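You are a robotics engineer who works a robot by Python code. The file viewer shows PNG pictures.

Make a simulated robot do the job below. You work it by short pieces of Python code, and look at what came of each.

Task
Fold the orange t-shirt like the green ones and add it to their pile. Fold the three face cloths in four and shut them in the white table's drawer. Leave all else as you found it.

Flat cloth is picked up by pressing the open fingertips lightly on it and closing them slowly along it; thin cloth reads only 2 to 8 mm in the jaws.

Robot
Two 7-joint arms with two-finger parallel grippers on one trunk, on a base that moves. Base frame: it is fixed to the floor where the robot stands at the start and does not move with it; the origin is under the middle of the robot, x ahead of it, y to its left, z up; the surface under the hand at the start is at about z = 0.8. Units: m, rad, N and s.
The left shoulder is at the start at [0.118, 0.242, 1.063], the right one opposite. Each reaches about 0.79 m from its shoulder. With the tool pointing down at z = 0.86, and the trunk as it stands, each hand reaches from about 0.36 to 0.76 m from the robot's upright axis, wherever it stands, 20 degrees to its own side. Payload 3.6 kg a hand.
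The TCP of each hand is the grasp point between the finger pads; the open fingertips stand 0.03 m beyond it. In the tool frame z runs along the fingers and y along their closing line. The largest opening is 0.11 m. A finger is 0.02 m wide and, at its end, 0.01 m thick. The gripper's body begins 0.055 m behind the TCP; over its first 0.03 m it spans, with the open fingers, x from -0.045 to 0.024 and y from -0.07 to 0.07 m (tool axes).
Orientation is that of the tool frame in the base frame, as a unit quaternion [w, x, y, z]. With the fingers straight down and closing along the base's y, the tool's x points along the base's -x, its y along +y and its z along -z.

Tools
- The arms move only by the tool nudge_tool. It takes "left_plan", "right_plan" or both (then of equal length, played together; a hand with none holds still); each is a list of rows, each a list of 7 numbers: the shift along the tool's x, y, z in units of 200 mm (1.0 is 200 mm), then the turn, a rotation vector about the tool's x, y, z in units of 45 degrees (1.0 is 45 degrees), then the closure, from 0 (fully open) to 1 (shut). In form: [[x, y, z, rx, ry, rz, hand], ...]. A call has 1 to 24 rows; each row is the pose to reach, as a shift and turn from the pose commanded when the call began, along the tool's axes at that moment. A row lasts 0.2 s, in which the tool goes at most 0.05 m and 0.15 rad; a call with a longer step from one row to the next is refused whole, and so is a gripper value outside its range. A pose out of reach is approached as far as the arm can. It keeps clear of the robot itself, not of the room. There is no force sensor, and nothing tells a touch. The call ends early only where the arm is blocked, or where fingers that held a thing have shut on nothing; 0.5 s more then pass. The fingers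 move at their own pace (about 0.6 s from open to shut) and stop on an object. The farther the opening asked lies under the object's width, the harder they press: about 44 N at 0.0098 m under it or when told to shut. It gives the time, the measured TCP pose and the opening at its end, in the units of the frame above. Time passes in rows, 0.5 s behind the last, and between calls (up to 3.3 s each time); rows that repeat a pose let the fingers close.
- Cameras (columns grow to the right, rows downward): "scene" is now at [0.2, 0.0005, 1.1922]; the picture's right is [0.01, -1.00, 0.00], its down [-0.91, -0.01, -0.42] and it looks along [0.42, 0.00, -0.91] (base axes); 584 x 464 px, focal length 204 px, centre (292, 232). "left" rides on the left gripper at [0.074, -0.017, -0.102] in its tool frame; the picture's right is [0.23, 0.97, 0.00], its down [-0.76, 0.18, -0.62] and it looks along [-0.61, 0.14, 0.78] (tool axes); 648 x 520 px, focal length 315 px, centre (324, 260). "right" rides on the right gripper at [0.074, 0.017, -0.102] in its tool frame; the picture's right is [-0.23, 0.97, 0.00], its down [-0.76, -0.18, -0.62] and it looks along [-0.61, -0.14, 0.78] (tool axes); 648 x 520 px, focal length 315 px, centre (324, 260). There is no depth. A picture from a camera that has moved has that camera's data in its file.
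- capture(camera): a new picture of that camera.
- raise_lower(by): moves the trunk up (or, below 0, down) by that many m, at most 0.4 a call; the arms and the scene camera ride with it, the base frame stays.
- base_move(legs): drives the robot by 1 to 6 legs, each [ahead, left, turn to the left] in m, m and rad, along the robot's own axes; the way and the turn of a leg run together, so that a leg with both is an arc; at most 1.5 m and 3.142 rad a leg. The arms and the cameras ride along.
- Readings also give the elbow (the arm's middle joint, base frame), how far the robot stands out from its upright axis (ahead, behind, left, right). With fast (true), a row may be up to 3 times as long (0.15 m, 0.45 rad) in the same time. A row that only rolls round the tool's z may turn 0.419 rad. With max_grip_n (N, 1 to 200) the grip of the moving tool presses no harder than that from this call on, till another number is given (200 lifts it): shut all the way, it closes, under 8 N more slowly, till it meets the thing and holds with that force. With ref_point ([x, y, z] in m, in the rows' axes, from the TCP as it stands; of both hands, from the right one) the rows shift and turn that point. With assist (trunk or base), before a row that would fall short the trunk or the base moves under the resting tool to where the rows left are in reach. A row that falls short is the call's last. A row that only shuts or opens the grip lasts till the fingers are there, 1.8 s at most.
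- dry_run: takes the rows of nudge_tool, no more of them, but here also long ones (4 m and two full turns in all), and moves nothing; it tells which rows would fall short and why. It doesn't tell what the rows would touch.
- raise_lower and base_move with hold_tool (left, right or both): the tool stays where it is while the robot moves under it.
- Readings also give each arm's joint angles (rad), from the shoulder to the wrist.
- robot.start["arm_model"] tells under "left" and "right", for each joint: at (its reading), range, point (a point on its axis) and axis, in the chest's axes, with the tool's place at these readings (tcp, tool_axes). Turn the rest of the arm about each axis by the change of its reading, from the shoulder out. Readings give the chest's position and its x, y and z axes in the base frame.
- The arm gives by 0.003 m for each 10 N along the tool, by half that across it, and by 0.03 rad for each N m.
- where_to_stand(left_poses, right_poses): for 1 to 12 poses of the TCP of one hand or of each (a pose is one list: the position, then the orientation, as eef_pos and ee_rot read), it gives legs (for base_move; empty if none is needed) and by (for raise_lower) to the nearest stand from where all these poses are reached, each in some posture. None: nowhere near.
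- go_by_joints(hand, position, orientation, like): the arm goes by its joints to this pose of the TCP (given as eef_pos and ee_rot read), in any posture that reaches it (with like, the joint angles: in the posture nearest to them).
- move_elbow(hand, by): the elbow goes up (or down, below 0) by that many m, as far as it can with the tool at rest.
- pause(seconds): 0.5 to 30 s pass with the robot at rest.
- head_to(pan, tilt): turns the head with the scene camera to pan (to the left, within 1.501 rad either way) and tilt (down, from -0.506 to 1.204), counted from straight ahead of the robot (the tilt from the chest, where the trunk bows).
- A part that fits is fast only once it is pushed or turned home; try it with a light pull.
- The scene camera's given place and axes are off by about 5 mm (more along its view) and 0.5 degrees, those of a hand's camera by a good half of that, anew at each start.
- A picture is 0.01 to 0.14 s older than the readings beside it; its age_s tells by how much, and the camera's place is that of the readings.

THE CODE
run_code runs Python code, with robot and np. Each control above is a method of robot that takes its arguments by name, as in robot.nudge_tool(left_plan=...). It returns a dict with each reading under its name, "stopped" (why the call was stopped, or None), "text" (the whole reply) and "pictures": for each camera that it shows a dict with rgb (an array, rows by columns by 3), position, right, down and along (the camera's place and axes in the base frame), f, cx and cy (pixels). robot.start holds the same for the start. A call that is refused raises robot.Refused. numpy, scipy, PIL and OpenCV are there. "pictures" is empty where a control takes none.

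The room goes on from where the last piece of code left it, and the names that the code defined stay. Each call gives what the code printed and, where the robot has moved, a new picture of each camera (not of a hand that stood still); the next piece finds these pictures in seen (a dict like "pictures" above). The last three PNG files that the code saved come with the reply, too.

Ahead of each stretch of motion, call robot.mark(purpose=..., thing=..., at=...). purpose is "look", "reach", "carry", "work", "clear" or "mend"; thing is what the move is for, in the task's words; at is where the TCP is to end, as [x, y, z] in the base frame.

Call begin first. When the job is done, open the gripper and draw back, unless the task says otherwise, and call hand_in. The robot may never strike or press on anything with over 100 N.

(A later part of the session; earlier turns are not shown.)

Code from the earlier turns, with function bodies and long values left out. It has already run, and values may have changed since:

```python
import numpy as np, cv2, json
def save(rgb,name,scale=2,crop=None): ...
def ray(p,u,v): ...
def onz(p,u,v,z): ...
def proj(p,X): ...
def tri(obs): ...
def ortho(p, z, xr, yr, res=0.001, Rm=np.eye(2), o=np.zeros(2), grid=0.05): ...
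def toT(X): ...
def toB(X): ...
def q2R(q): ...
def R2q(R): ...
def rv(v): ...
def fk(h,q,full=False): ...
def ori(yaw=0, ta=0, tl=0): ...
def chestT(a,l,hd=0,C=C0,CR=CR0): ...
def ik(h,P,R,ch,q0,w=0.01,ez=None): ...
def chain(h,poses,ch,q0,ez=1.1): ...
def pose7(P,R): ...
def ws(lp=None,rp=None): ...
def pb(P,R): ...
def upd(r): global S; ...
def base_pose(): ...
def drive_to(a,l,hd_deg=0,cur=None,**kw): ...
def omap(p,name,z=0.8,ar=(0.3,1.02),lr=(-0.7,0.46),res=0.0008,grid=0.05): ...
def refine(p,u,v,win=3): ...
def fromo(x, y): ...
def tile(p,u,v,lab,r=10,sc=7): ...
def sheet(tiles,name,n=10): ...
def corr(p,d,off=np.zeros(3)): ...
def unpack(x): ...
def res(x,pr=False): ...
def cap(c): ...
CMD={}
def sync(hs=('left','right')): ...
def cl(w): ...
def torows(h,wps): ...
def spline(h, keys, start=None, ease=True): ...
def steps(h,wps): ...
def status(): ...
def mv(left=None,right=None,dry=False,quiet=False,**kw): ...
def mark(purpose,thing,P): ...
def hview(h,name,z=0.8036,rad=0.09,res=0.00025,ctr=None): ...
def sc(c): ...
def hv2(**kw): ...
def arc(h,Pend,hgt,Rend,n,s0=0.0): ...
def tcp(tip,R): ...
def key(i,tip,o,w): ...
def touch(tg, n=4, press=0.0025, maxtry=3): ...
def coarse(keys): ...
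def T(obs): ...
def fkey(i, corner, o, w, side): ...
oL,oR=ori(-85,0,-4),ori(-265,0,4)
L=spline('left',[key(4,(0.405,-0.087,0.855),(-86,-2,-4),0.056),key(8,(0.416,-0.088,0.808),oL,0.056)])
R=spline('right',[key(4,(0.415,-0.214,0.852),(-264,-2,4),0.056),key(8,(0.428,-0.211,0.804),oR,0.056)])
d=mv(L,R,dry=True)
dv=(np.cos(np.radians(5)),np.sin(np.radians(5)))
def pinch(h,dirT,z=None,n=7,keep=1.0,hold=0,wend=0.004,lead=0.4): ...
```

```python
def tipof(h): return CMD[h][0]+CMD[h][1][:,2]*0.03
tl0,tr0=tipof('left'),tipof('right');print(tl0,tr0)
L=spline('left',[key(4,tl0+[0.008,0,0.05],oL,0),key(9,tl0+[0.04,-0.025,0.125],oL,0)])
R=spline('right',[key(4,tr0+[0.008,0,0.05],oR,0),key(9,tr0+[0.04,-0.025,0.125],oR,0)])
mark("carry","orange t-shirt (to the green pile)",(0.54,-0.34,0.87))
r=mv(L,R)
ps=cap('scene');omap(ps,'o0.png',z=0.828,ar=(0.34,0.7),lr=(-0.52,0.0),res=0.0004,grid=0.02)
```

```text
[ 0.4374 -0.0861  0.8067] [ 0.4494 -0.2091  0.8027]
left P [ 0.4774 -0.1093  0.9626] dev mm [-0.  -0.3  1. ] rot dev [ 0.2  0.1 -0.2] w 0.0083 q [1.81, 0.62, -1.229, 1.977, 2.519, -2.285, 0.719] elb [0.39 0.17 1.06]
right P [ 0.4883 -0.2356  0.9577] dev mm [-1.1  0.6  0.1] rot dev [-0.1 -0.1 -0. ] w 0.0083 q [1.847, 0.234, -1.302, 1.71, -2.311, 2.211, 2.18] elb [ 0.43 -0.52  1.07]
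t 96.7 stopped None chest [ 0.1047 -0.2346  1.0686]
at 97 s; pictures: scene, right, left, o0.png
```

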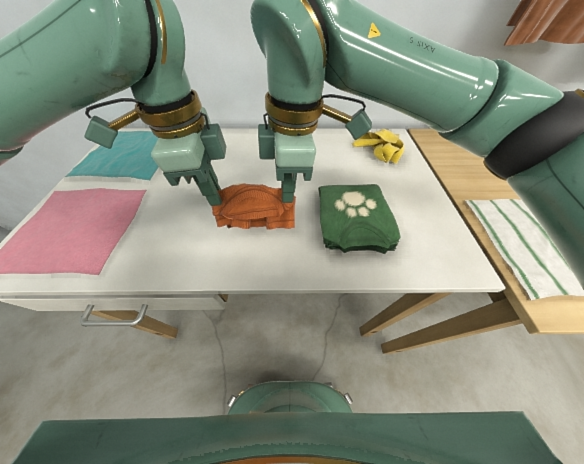

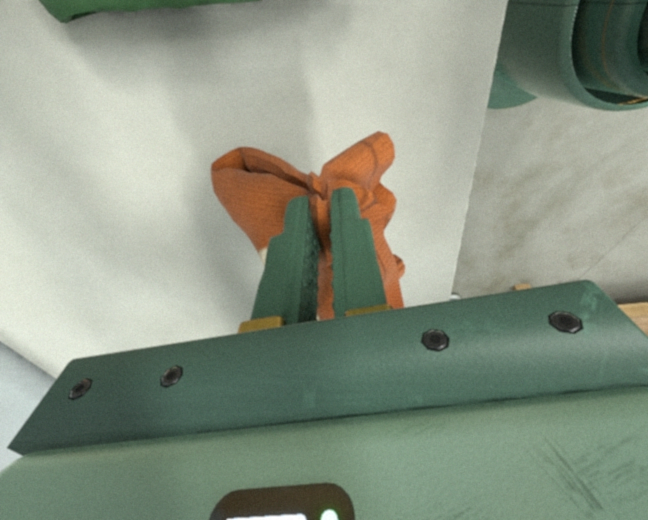

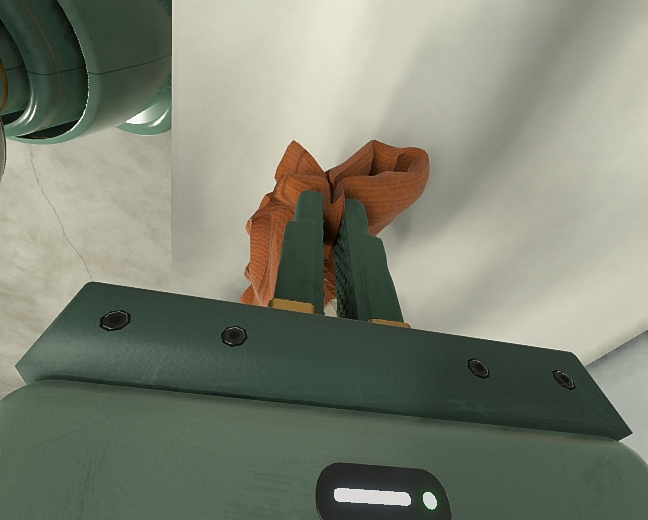

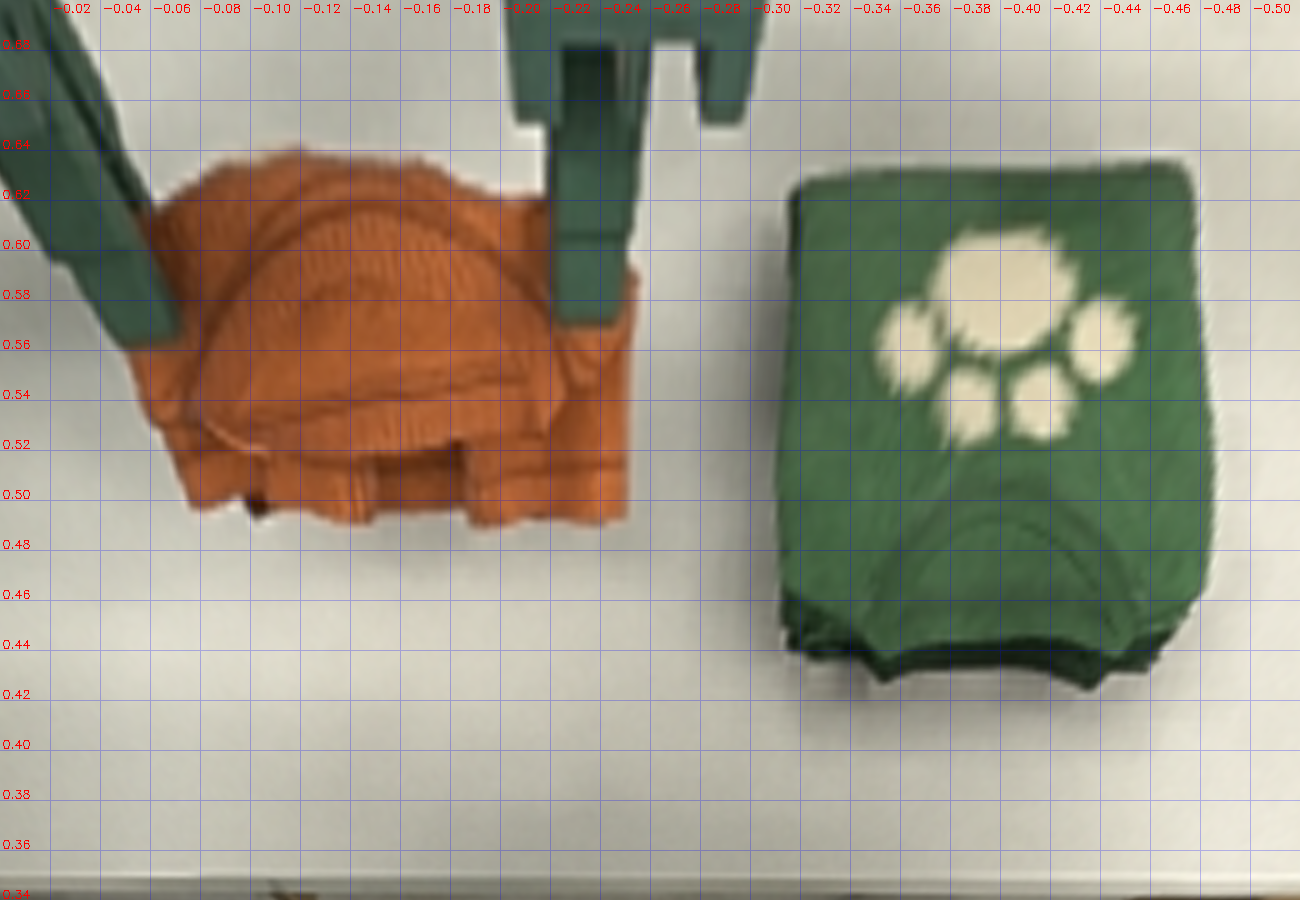

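```python
mark("carry","orange t-shirt (to the green pile)",(0.536,-0.336,0.87))
r=drive_to(0.10,-0.395,0); sync()
tl0,tr0=tipof('left'),tipof('right');print(tl0,tr0)
ps,pl,pr=cap('scene'),cap('left'),cap('right')
save(pr['rgb'],'c.png',2);save(pl['rgb'],'b.png',2)
```

```text
stopped None pos [ 0.1055 -0.3935  0.    ] hd -0.011747867882735161
[ 0.5742 -0.2672  0.9327] [ 0.5853 -0.3894  0.9281]
at 99 s; pictures: scene, right, left, c.png, b.png
```

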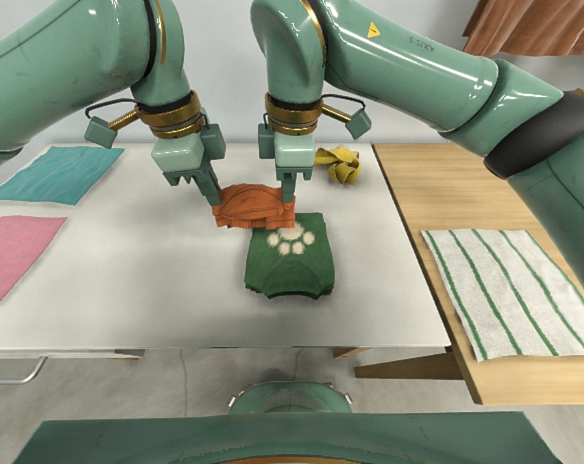

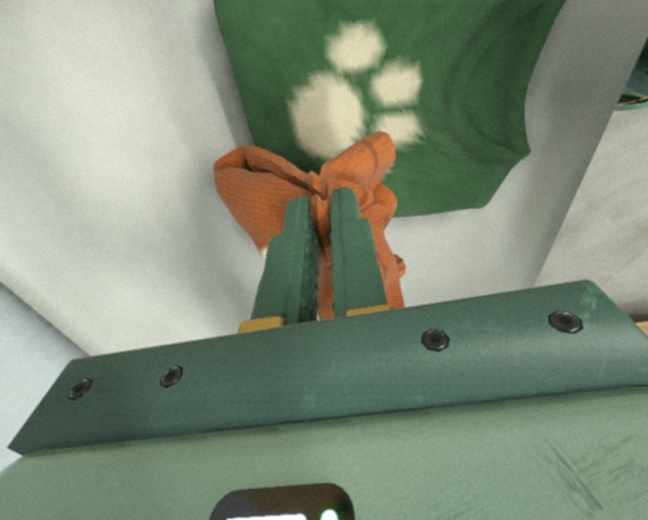

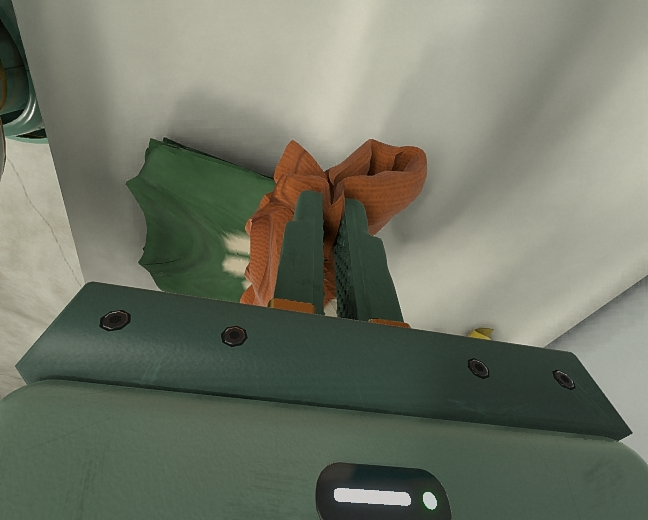

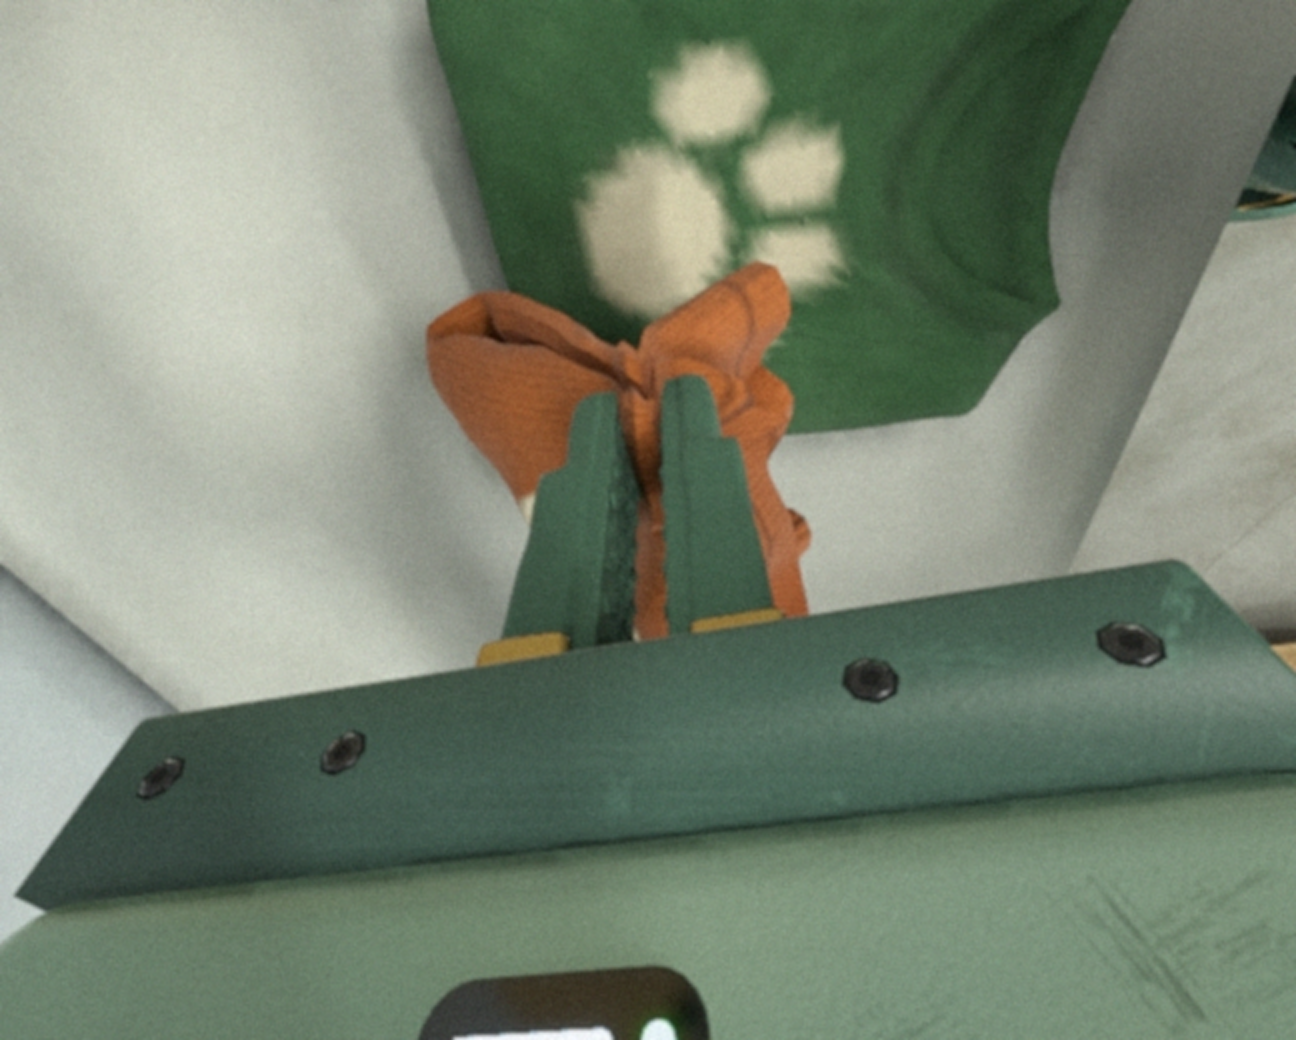

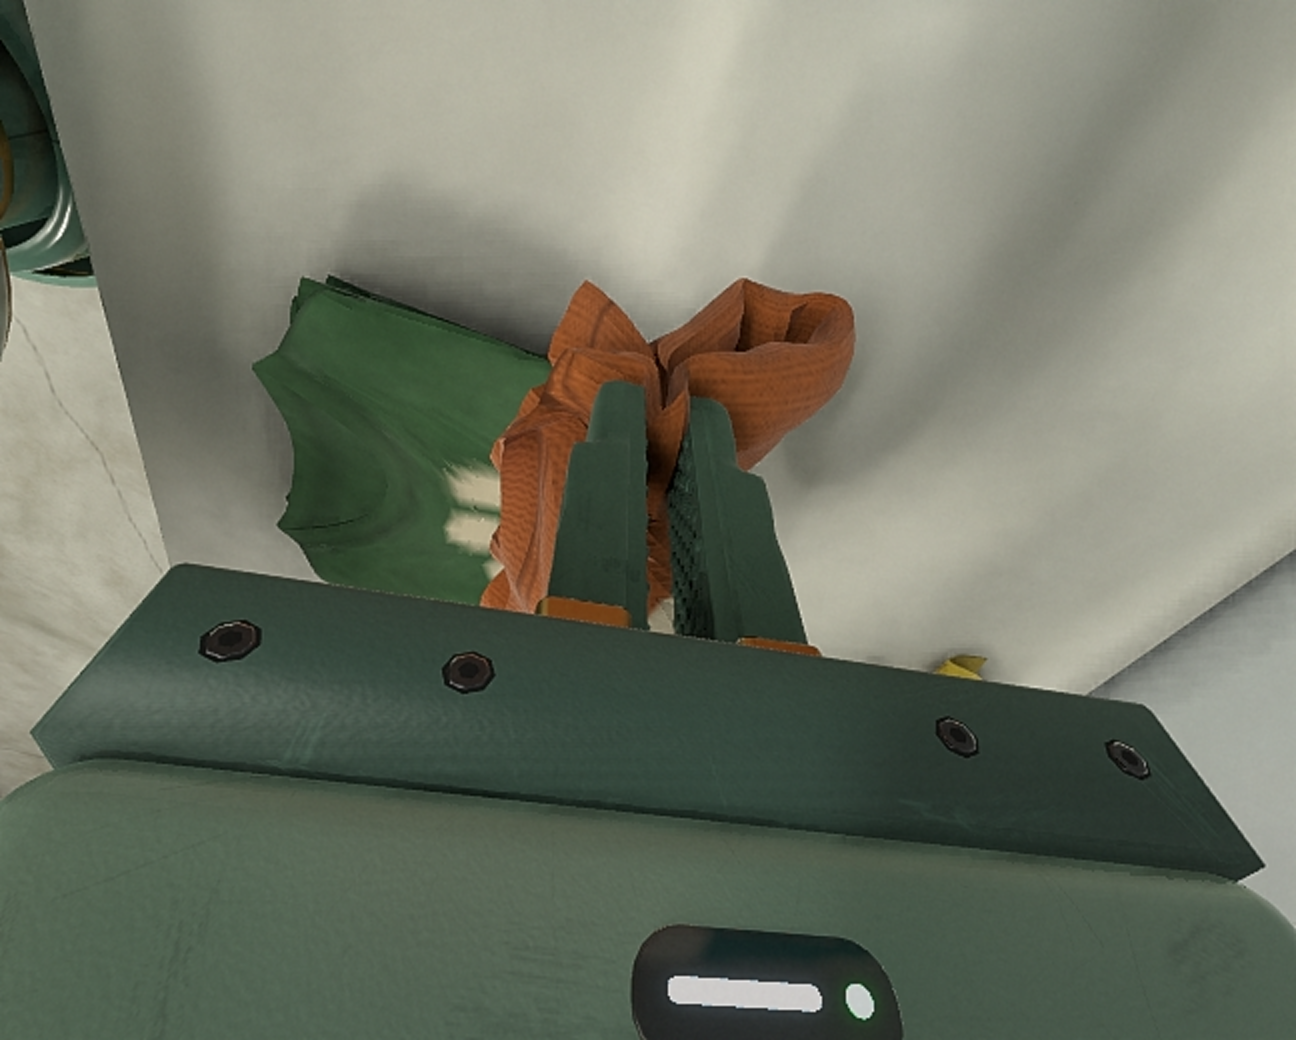

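```python
print('toe R',T([(pr,355,46),(ps,308.5,238)]))
print('toe mid',T([(pr,396,83),(ps,298,247.5)]))
print('collar L',T([(pr,529,152),(pl,126,183)]))
print('shoulder L',T([(pr,486,206),(pl,151,139)]))
def onl(p,u,v,l):
    o,d=ray(p,u,v);o=toT(o);d=toT(d);return o+d*(l-o[1])/d[1]
print('R fold',onl(pr,216,164,-0.40),onl(pr,243,146,-0.405),'R hem',onl(pr,383,132,-0.41),'tip',tr0)
print('L fold',onl(pl,425,152,-0.245),onl(pl,372,139,-0.25),'L hem',onl(pl,293,140,-0.258),'tip',tl0)
print('L hem tri',T([(pl,293,140),(ps,218,227)]),'R hem tri',T([(pr,383,132),(ps,294,227)]))
omap(ps,'o0.png',z=0.80,ar=(0.2,1.02),lr=(-1.2,-0.2),res=0.0008)
```

```text
toe R (array([ 0.5619, -0.4365,  0.828 ]), [array([ 0.2, -0.7]), array([-0.1, -0.1])])
toe mid (array([ 0.5379, -0.4132,  0.828 ]), [array([ 0.1, -0.2]), array([-0., -0.])])
collar L (array([ 0.4389, -0.3548,  0.8312]), [array([6.4, 0.1]), array([ 5.7, -0.3])])
shoulder L (array([ 0.4597, -0.3115,  0.8306]), [array([5.9, 0.3]), array([6.8, 0.3])])
R fold [ 0.6473 -0.4     0.8812] [ 0.6314 -0.405   0.8738] R hem [ 0.5559 -0.41    0.8954] tip [ 0.5853 -0.3894  0.9281]
L fold [ 0.6286 -0.245   0.8757] [ 0.5976 -0.25    0.8688] L hem [ 0.5526 -0.258   0.887 ] tip [ 0.5742 -0.2672  0.9327]
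L hem tri (array([ 0.552 , -0.2588,  0.8835]), [array([-0.8, -1.3]), array([ 0.3, -0.3])]) R hem tri (array([ 0.5536, -0.4041,  0.8796]), [array([ 0.2, -0.6]), array([-0.1, -0.1])])
at 99 s; pictures: o0.png
```

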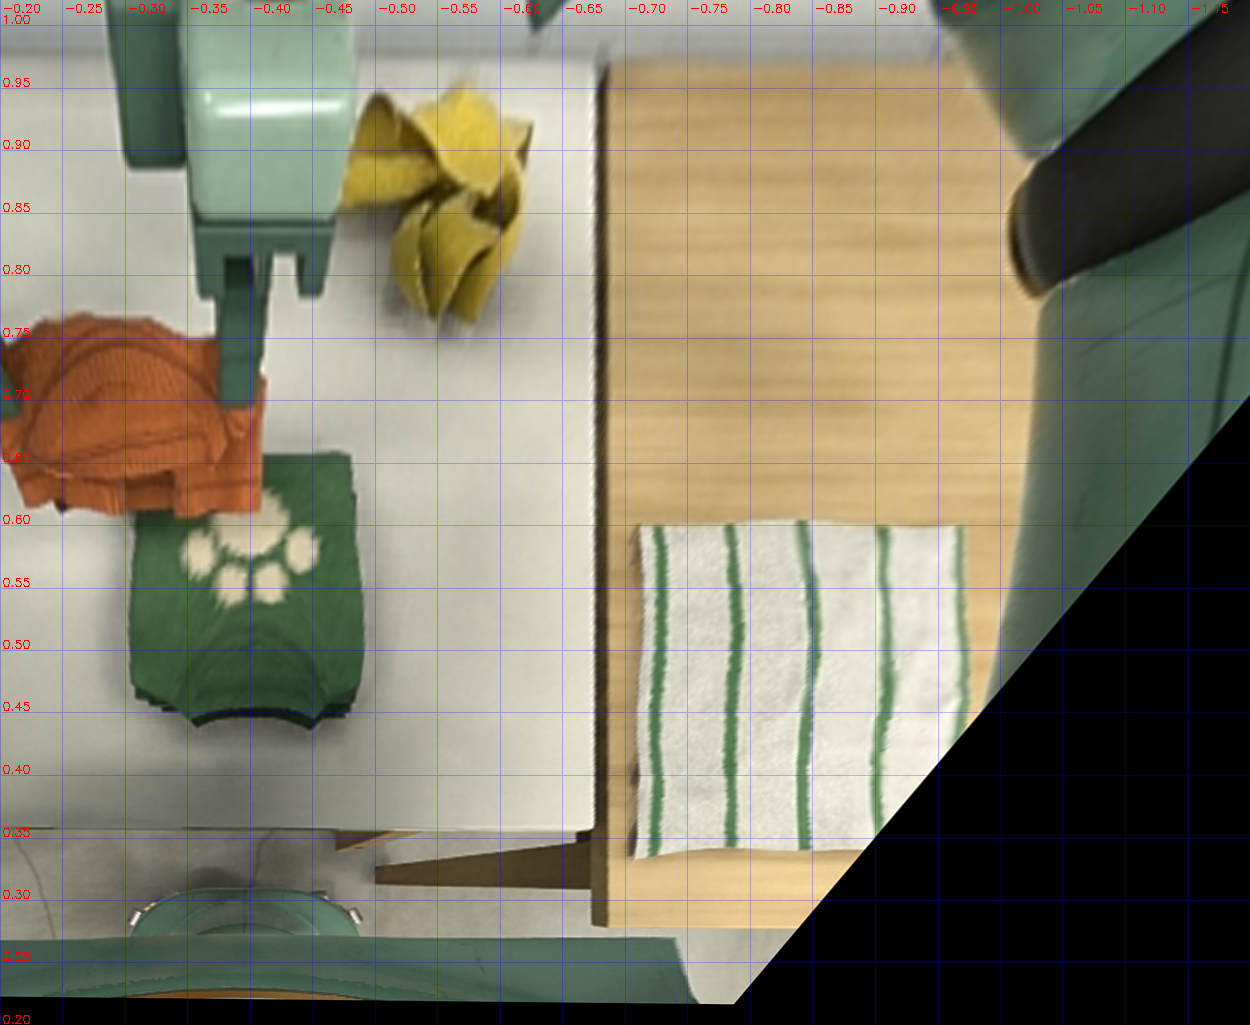

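```python
def both(keys,lc=-0.398,half=0.0618,dz=-0.004,yl=-90,yr=-270,lean=4):
    L=spline('left',[key(i,(a,lc+half,z),(yl,ta,-lean),w) for i,a,z,ta,w in keys])
    R=spline('right',[key(i,(a+0.001,lc-half,z+dz),(yr,ta,lean),w) for i,a,z,ta,w in keys])
    return L,R
L,R=both([(7,0.600,0.918,-30,0),(10,0.590,0.897,-33,0),(13,0.563,0.880,-36,0),(16,0.536,0.866,-36,0),(19,0.537,0.849,-20,0),(22,0.539,0.845,0,0)])
d=mv(L,R,dry=True)
if 'every row is in reach' in d['text']:
    mark("carry","orange t-shirt (onto the green pile)",L[-1][0])
    r=mv(L,R)
    save(cap('left')['rgb'],'b.png',3,(130,110,560,330));save(cap('right')['rgb'],'c.png',3,(80,110,510,330));save(cap('scene')['rgb'],'a.png',8,(230,195,360,315))
```

```text
left 22 max step [0.016 0.116]
right 22 max step [0.015 0.116]
left hand would fall short: row 6, 7, 8, 9, 10, 11, 12, 13, 14, 15, 16 (row 6: joint 5 at its end (1 is at the shoulder); short by 0.004 m and 0.035 rad; another posture of the arm reaches the last pose; with assist the robot looks for a place from which the rows are in reach)
at 99 s; pictures: scene
```

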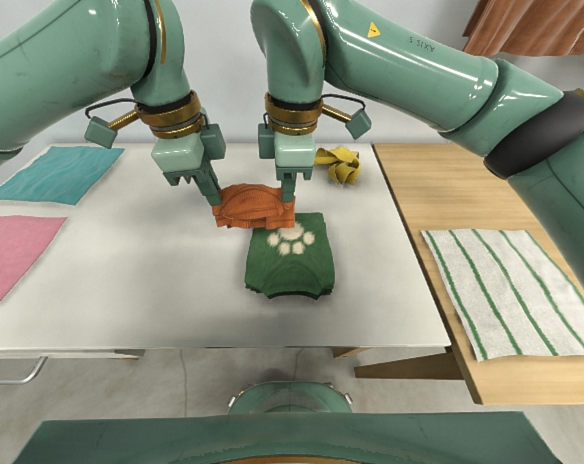

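```python
def both(keys,lc=-0.398,half=0.0618,dz=-0.004,yl=-90,yr=-270):
    L=spline('left',[key(i,(a,lc+half,z),(yl,ta,-lean),w) for i,a,z,ta,lean,w in keys])
    R=spline('right',[key(i,(a+0.001,lc-half,z+dz),(yr,ta,lean),w) for i,a,z,ta,lean,w in keys])
    return L,R
for t1,t2,ln in((-22,-32,10),(-18,-28,10),(-15,-25,6)):
    L,R=both([(7,0.592,0.915,t1,ln,0),(10,0.584,0.895,(2*t1+t2)/3,ln,0),(13,0.561,0.880,(t1+2*t2)/3,ln,0),(16,0.534,0.868,t2,ln,0),(19,0.537,0.850,t2*0.6,ln*0.7,0),(22,0.540,0.845,0,4,0)])
    print(t1,t2,ln);d=mv(L,R,dry=True)
    if 'every row is in reach' in d['text']: break
```

```text
-22 -32 10
left 22 max step [0.015 0.113]
right 22 max step [0.015 0.113]
every row is in reach
at 99 s; pictures: scene
```

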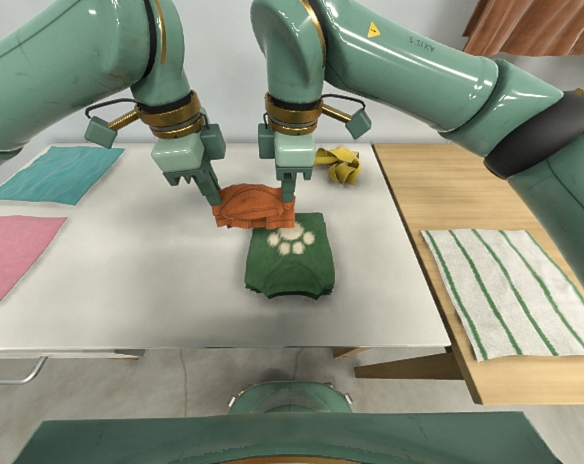

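```python
mark("carry","orange t-shirt (onto the green pile)",L[-1][0])
r=mv(L,R)
hv2(z=0.835,rad=0.13,res=0.00036,ctr=(0.54,-0.398));save(cap('scene')['rgb'],'a.png',8,(230,195,360,315))
```

```text
left P [ 0.5406 -0.3348  0.8761] dev mm [ 0.6 -0.7  1.2] rot dev [-0.1  0.2 -0.2] w 0.0076 q [1.597, 0.443, -1.29, 2.047, 2.213, -2.183, 0.749] elb [ 0.51 -0.04  1.  ]
right P [ 0.541  -0.4622  0.8714] dev mm [-0.  -0.3  0.5] rot dev [ 0.1  0.2 -0.2] w 0.0073 q [1.621, 0.494, -1.33, 2.07, -2.407, 2.114, 2.388] elb [ 0.5  -0.76  1.01]
t 104.2 stopped None chest [ 0.2021 -0.3923  1.0679]
at 105 s; pictures: scene, right, left, h.png, a.png
```

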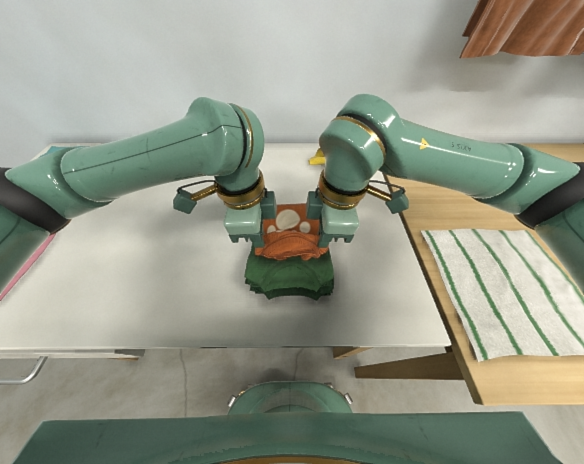

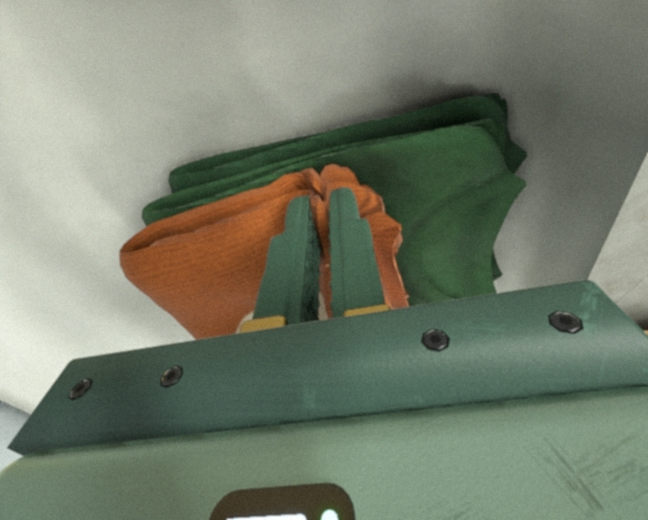

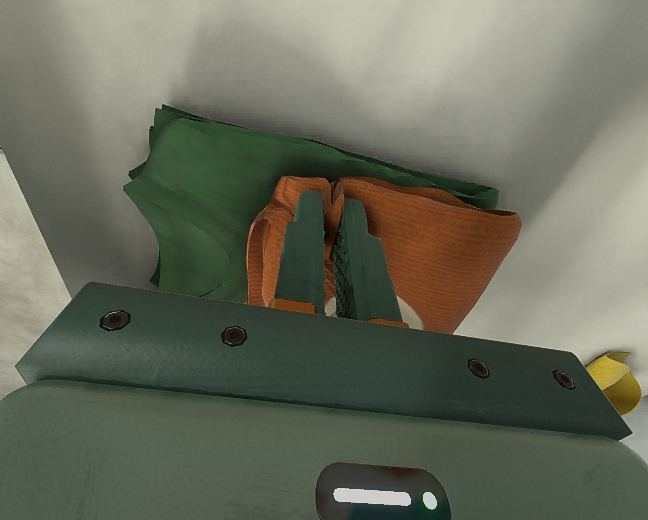

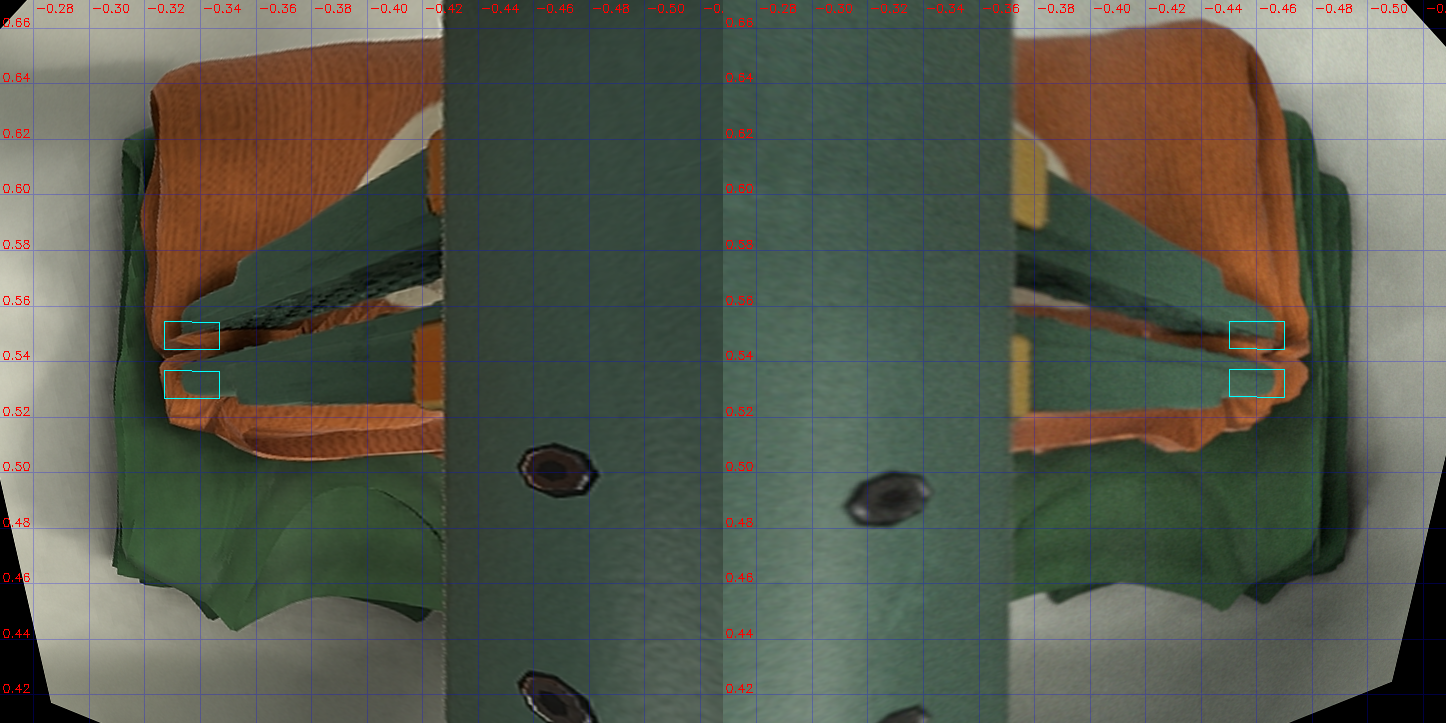

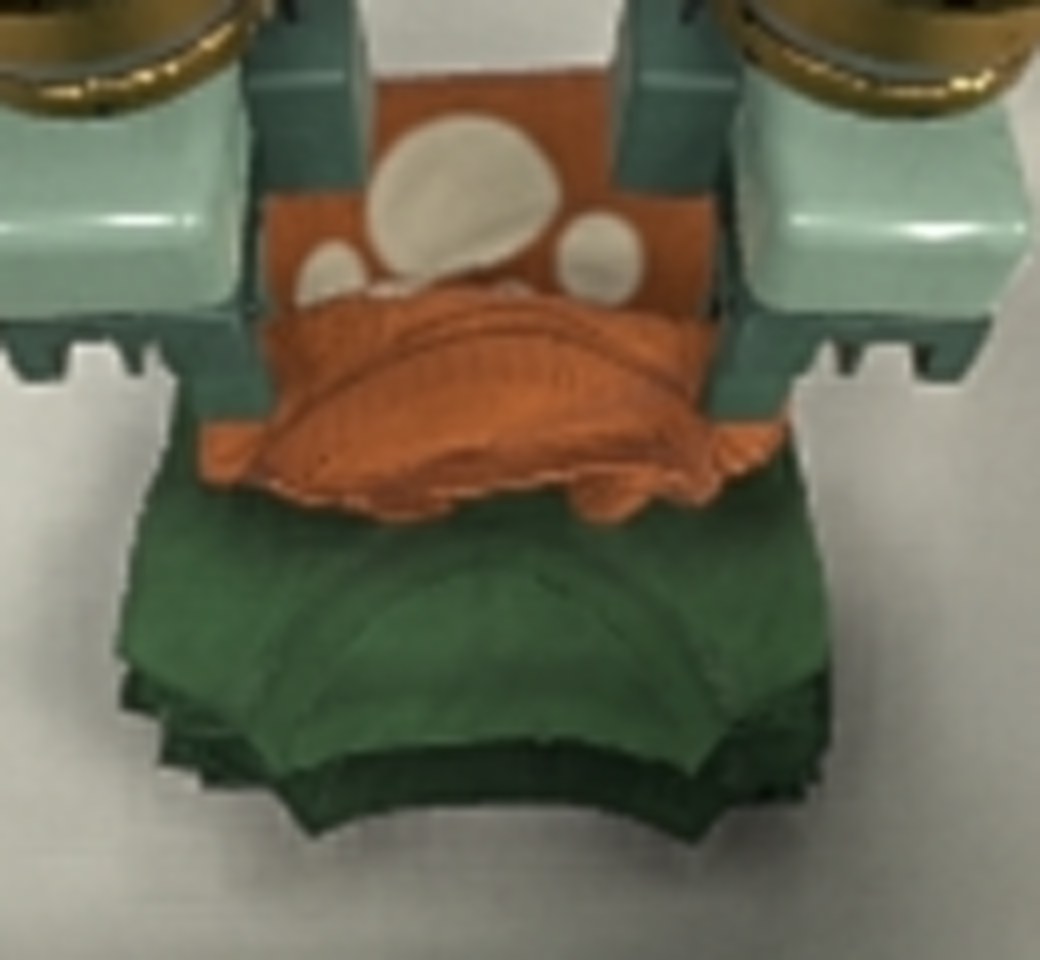

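```python
L,R=both([(4,0.548,0.878,6,4,0),(8,0.556,0.902,20,4,0)])
d=mv(L,R,dry=True)
if 'every row is in reach' in d['text']:
    mark("mend","orange t-shirt (hem tucked under)",(0.528,-0.336,0.873))
    r=mv(L,R)
    r=drive_to(0.02,-0.3935,0); sync()
    tl0,tr0=tipof('left'),tipof('right');print(tl0,tr0)
    ps,pl,pr=cap('scene'),cap('left'),cap('right')
    save(pl['rgb'],'b.png',3,(130,60,560,330));save(pr['rgb'],'c.png',3,(80,60,510,330));save(ps['rgb'],'a.png',8,(230,165,360,285))
```

```text
left 8 max step [0.01  0.061]
right 8 max step [0.01  0.061]
every row is in reach
left P [ 0.5461 -0.335   0.9305] dev mm [ 0.3 -0.8  0.4] rot dev [ 0.   0.1 -0.1] w 0.0073 q [1.759, 0.443, -1.312, 2.239, 2.082, -2.239, 0.942] elb [ 0.51 -0.04  1.04]
right P [ 0.5472 -0.4622  0.926 ] dev mm [ 0.4 -0.3 -0.1] rot dev [ 0.2  0.3 -0. ] w 0.0069 q [1.784, 0.501, -1.349, 2.264, -2.599, 2.155, 2.522] elb [ 0.51 -0.76  1.05]
t 110.5 stopped None chest [ 0.2023 -0.3924  1.0677]
stopped None pos [ 0.0174 -0.396   0.    ] hd -0.01898762875269844
[ 0.4711 -0.3372  0.9017] [ 0.4719 -0.46    0.8982]
at 112 s; pictures: scene, right, left, b.png, c.png, a.png
```

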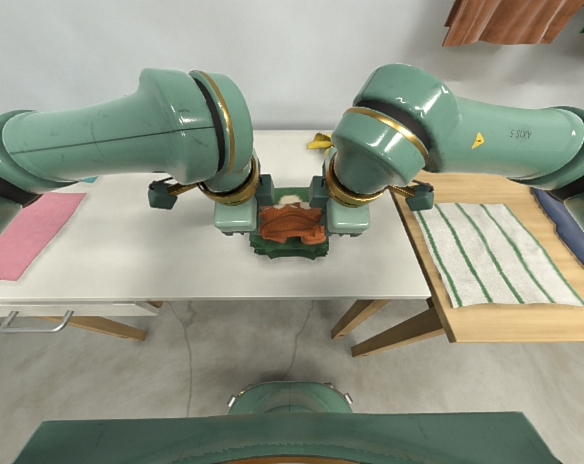

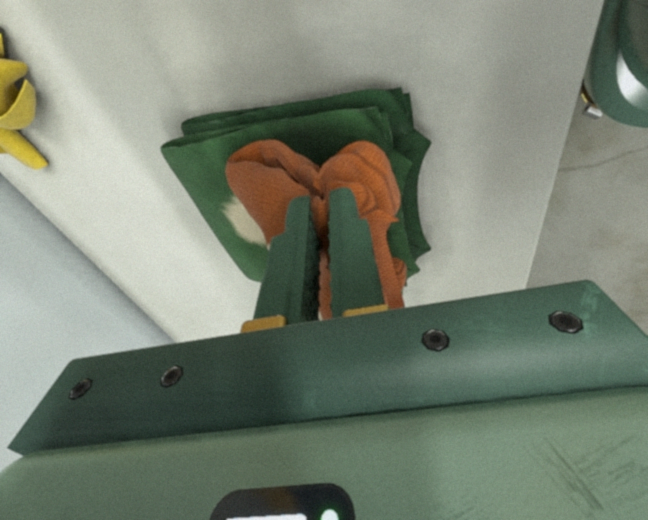

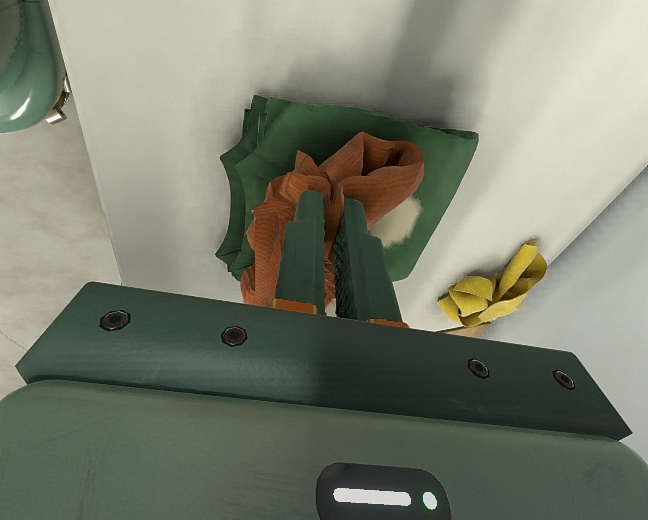

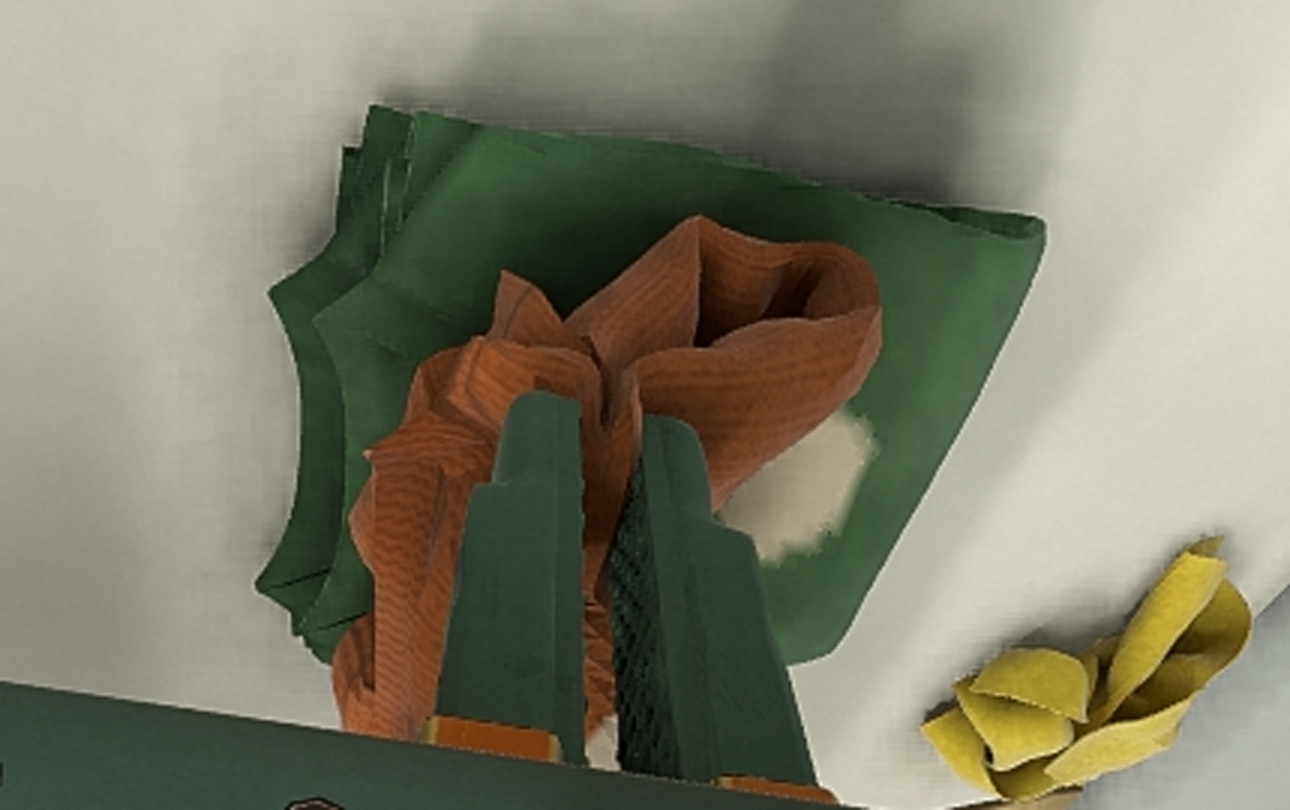

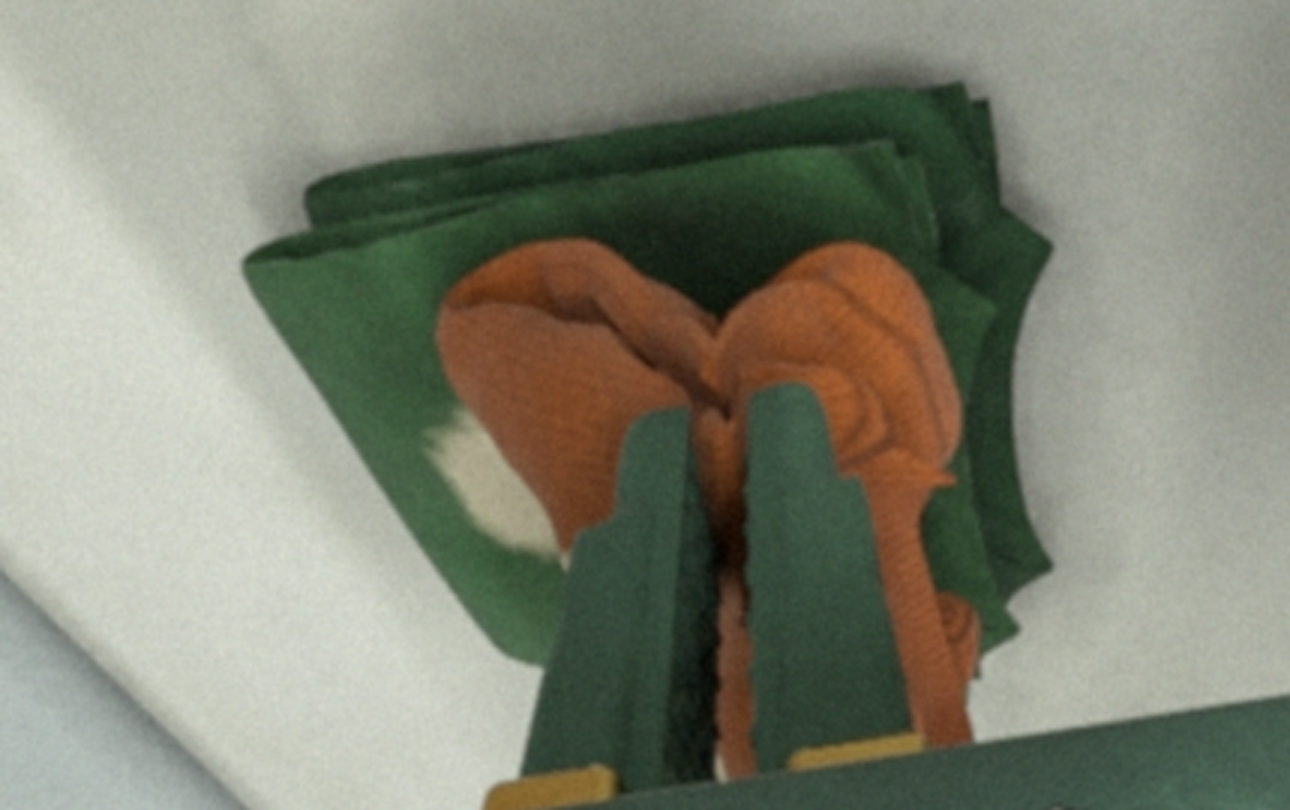

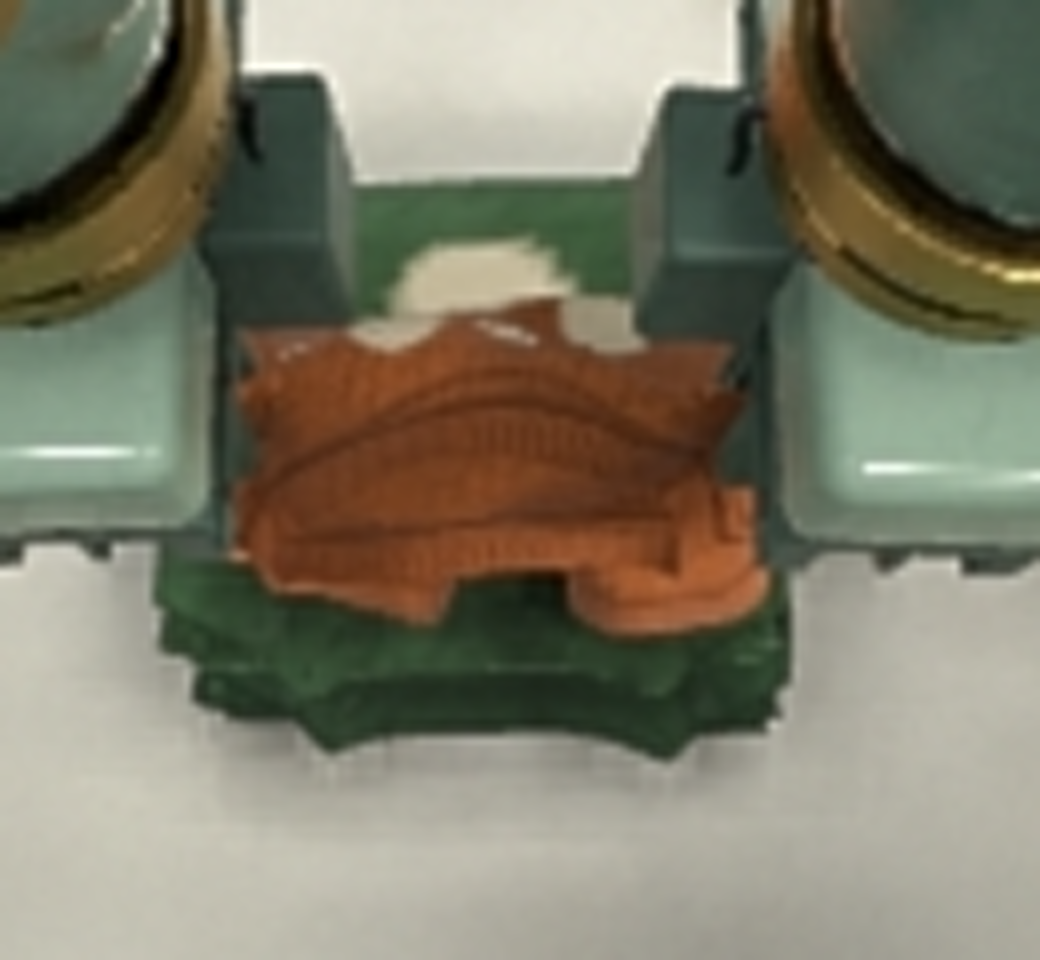

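```python
L,R=both([(3,0.445,0.888,14,4,0),(6,0.420,0.868,8,4,0),(9,0.420,0.849,5,4,0),(14,0.470,0.848,3,4,0),(20,0.528,0.846,0,4,0)],lc=-0.3985,half=0.0614)
d=mv(L,R,dry=True)
if 'every row is in reach' in d['text']:
    r=mv(L,R)
    hv2(z=0.84,rad=0.13,res=0.00036,ctr=(0.54,-0.398));save(cap('scene')['rgb'],'a.png',8,(230,165,360,285))
```

```text
left 20 max step [0.013 0.035]
right 20 max step [0.013 0.035]
every row is in reach
left P [ 0.5274 -0.3351  0.8773] dev mm [-0.6 -0.1  1.4] rot dev [-0.1 -0.3 -0. ] w 0.0073 q [1.595, 0.387, -1.243, 1.766, 2.171, -2.206, 0.527] elb [ 0.43 -0.06  1.  ]
right P [ 0.5281 -0.4618  0.8726] dev mm [-0.9  0.2  0.7] rot dev [ 0.  -0.1  0.1] w 0.0069 q [1.672, 0.445, -1.353, 1.784, -2.374, 2.058, 2.187] elb [ 0.43 -0.74  1.02]
t 116.7 stopped None chest [ 0.117  -0.3924  1.0678]
at 117 s; pictures: scene, right, left, h.png, a.png
```

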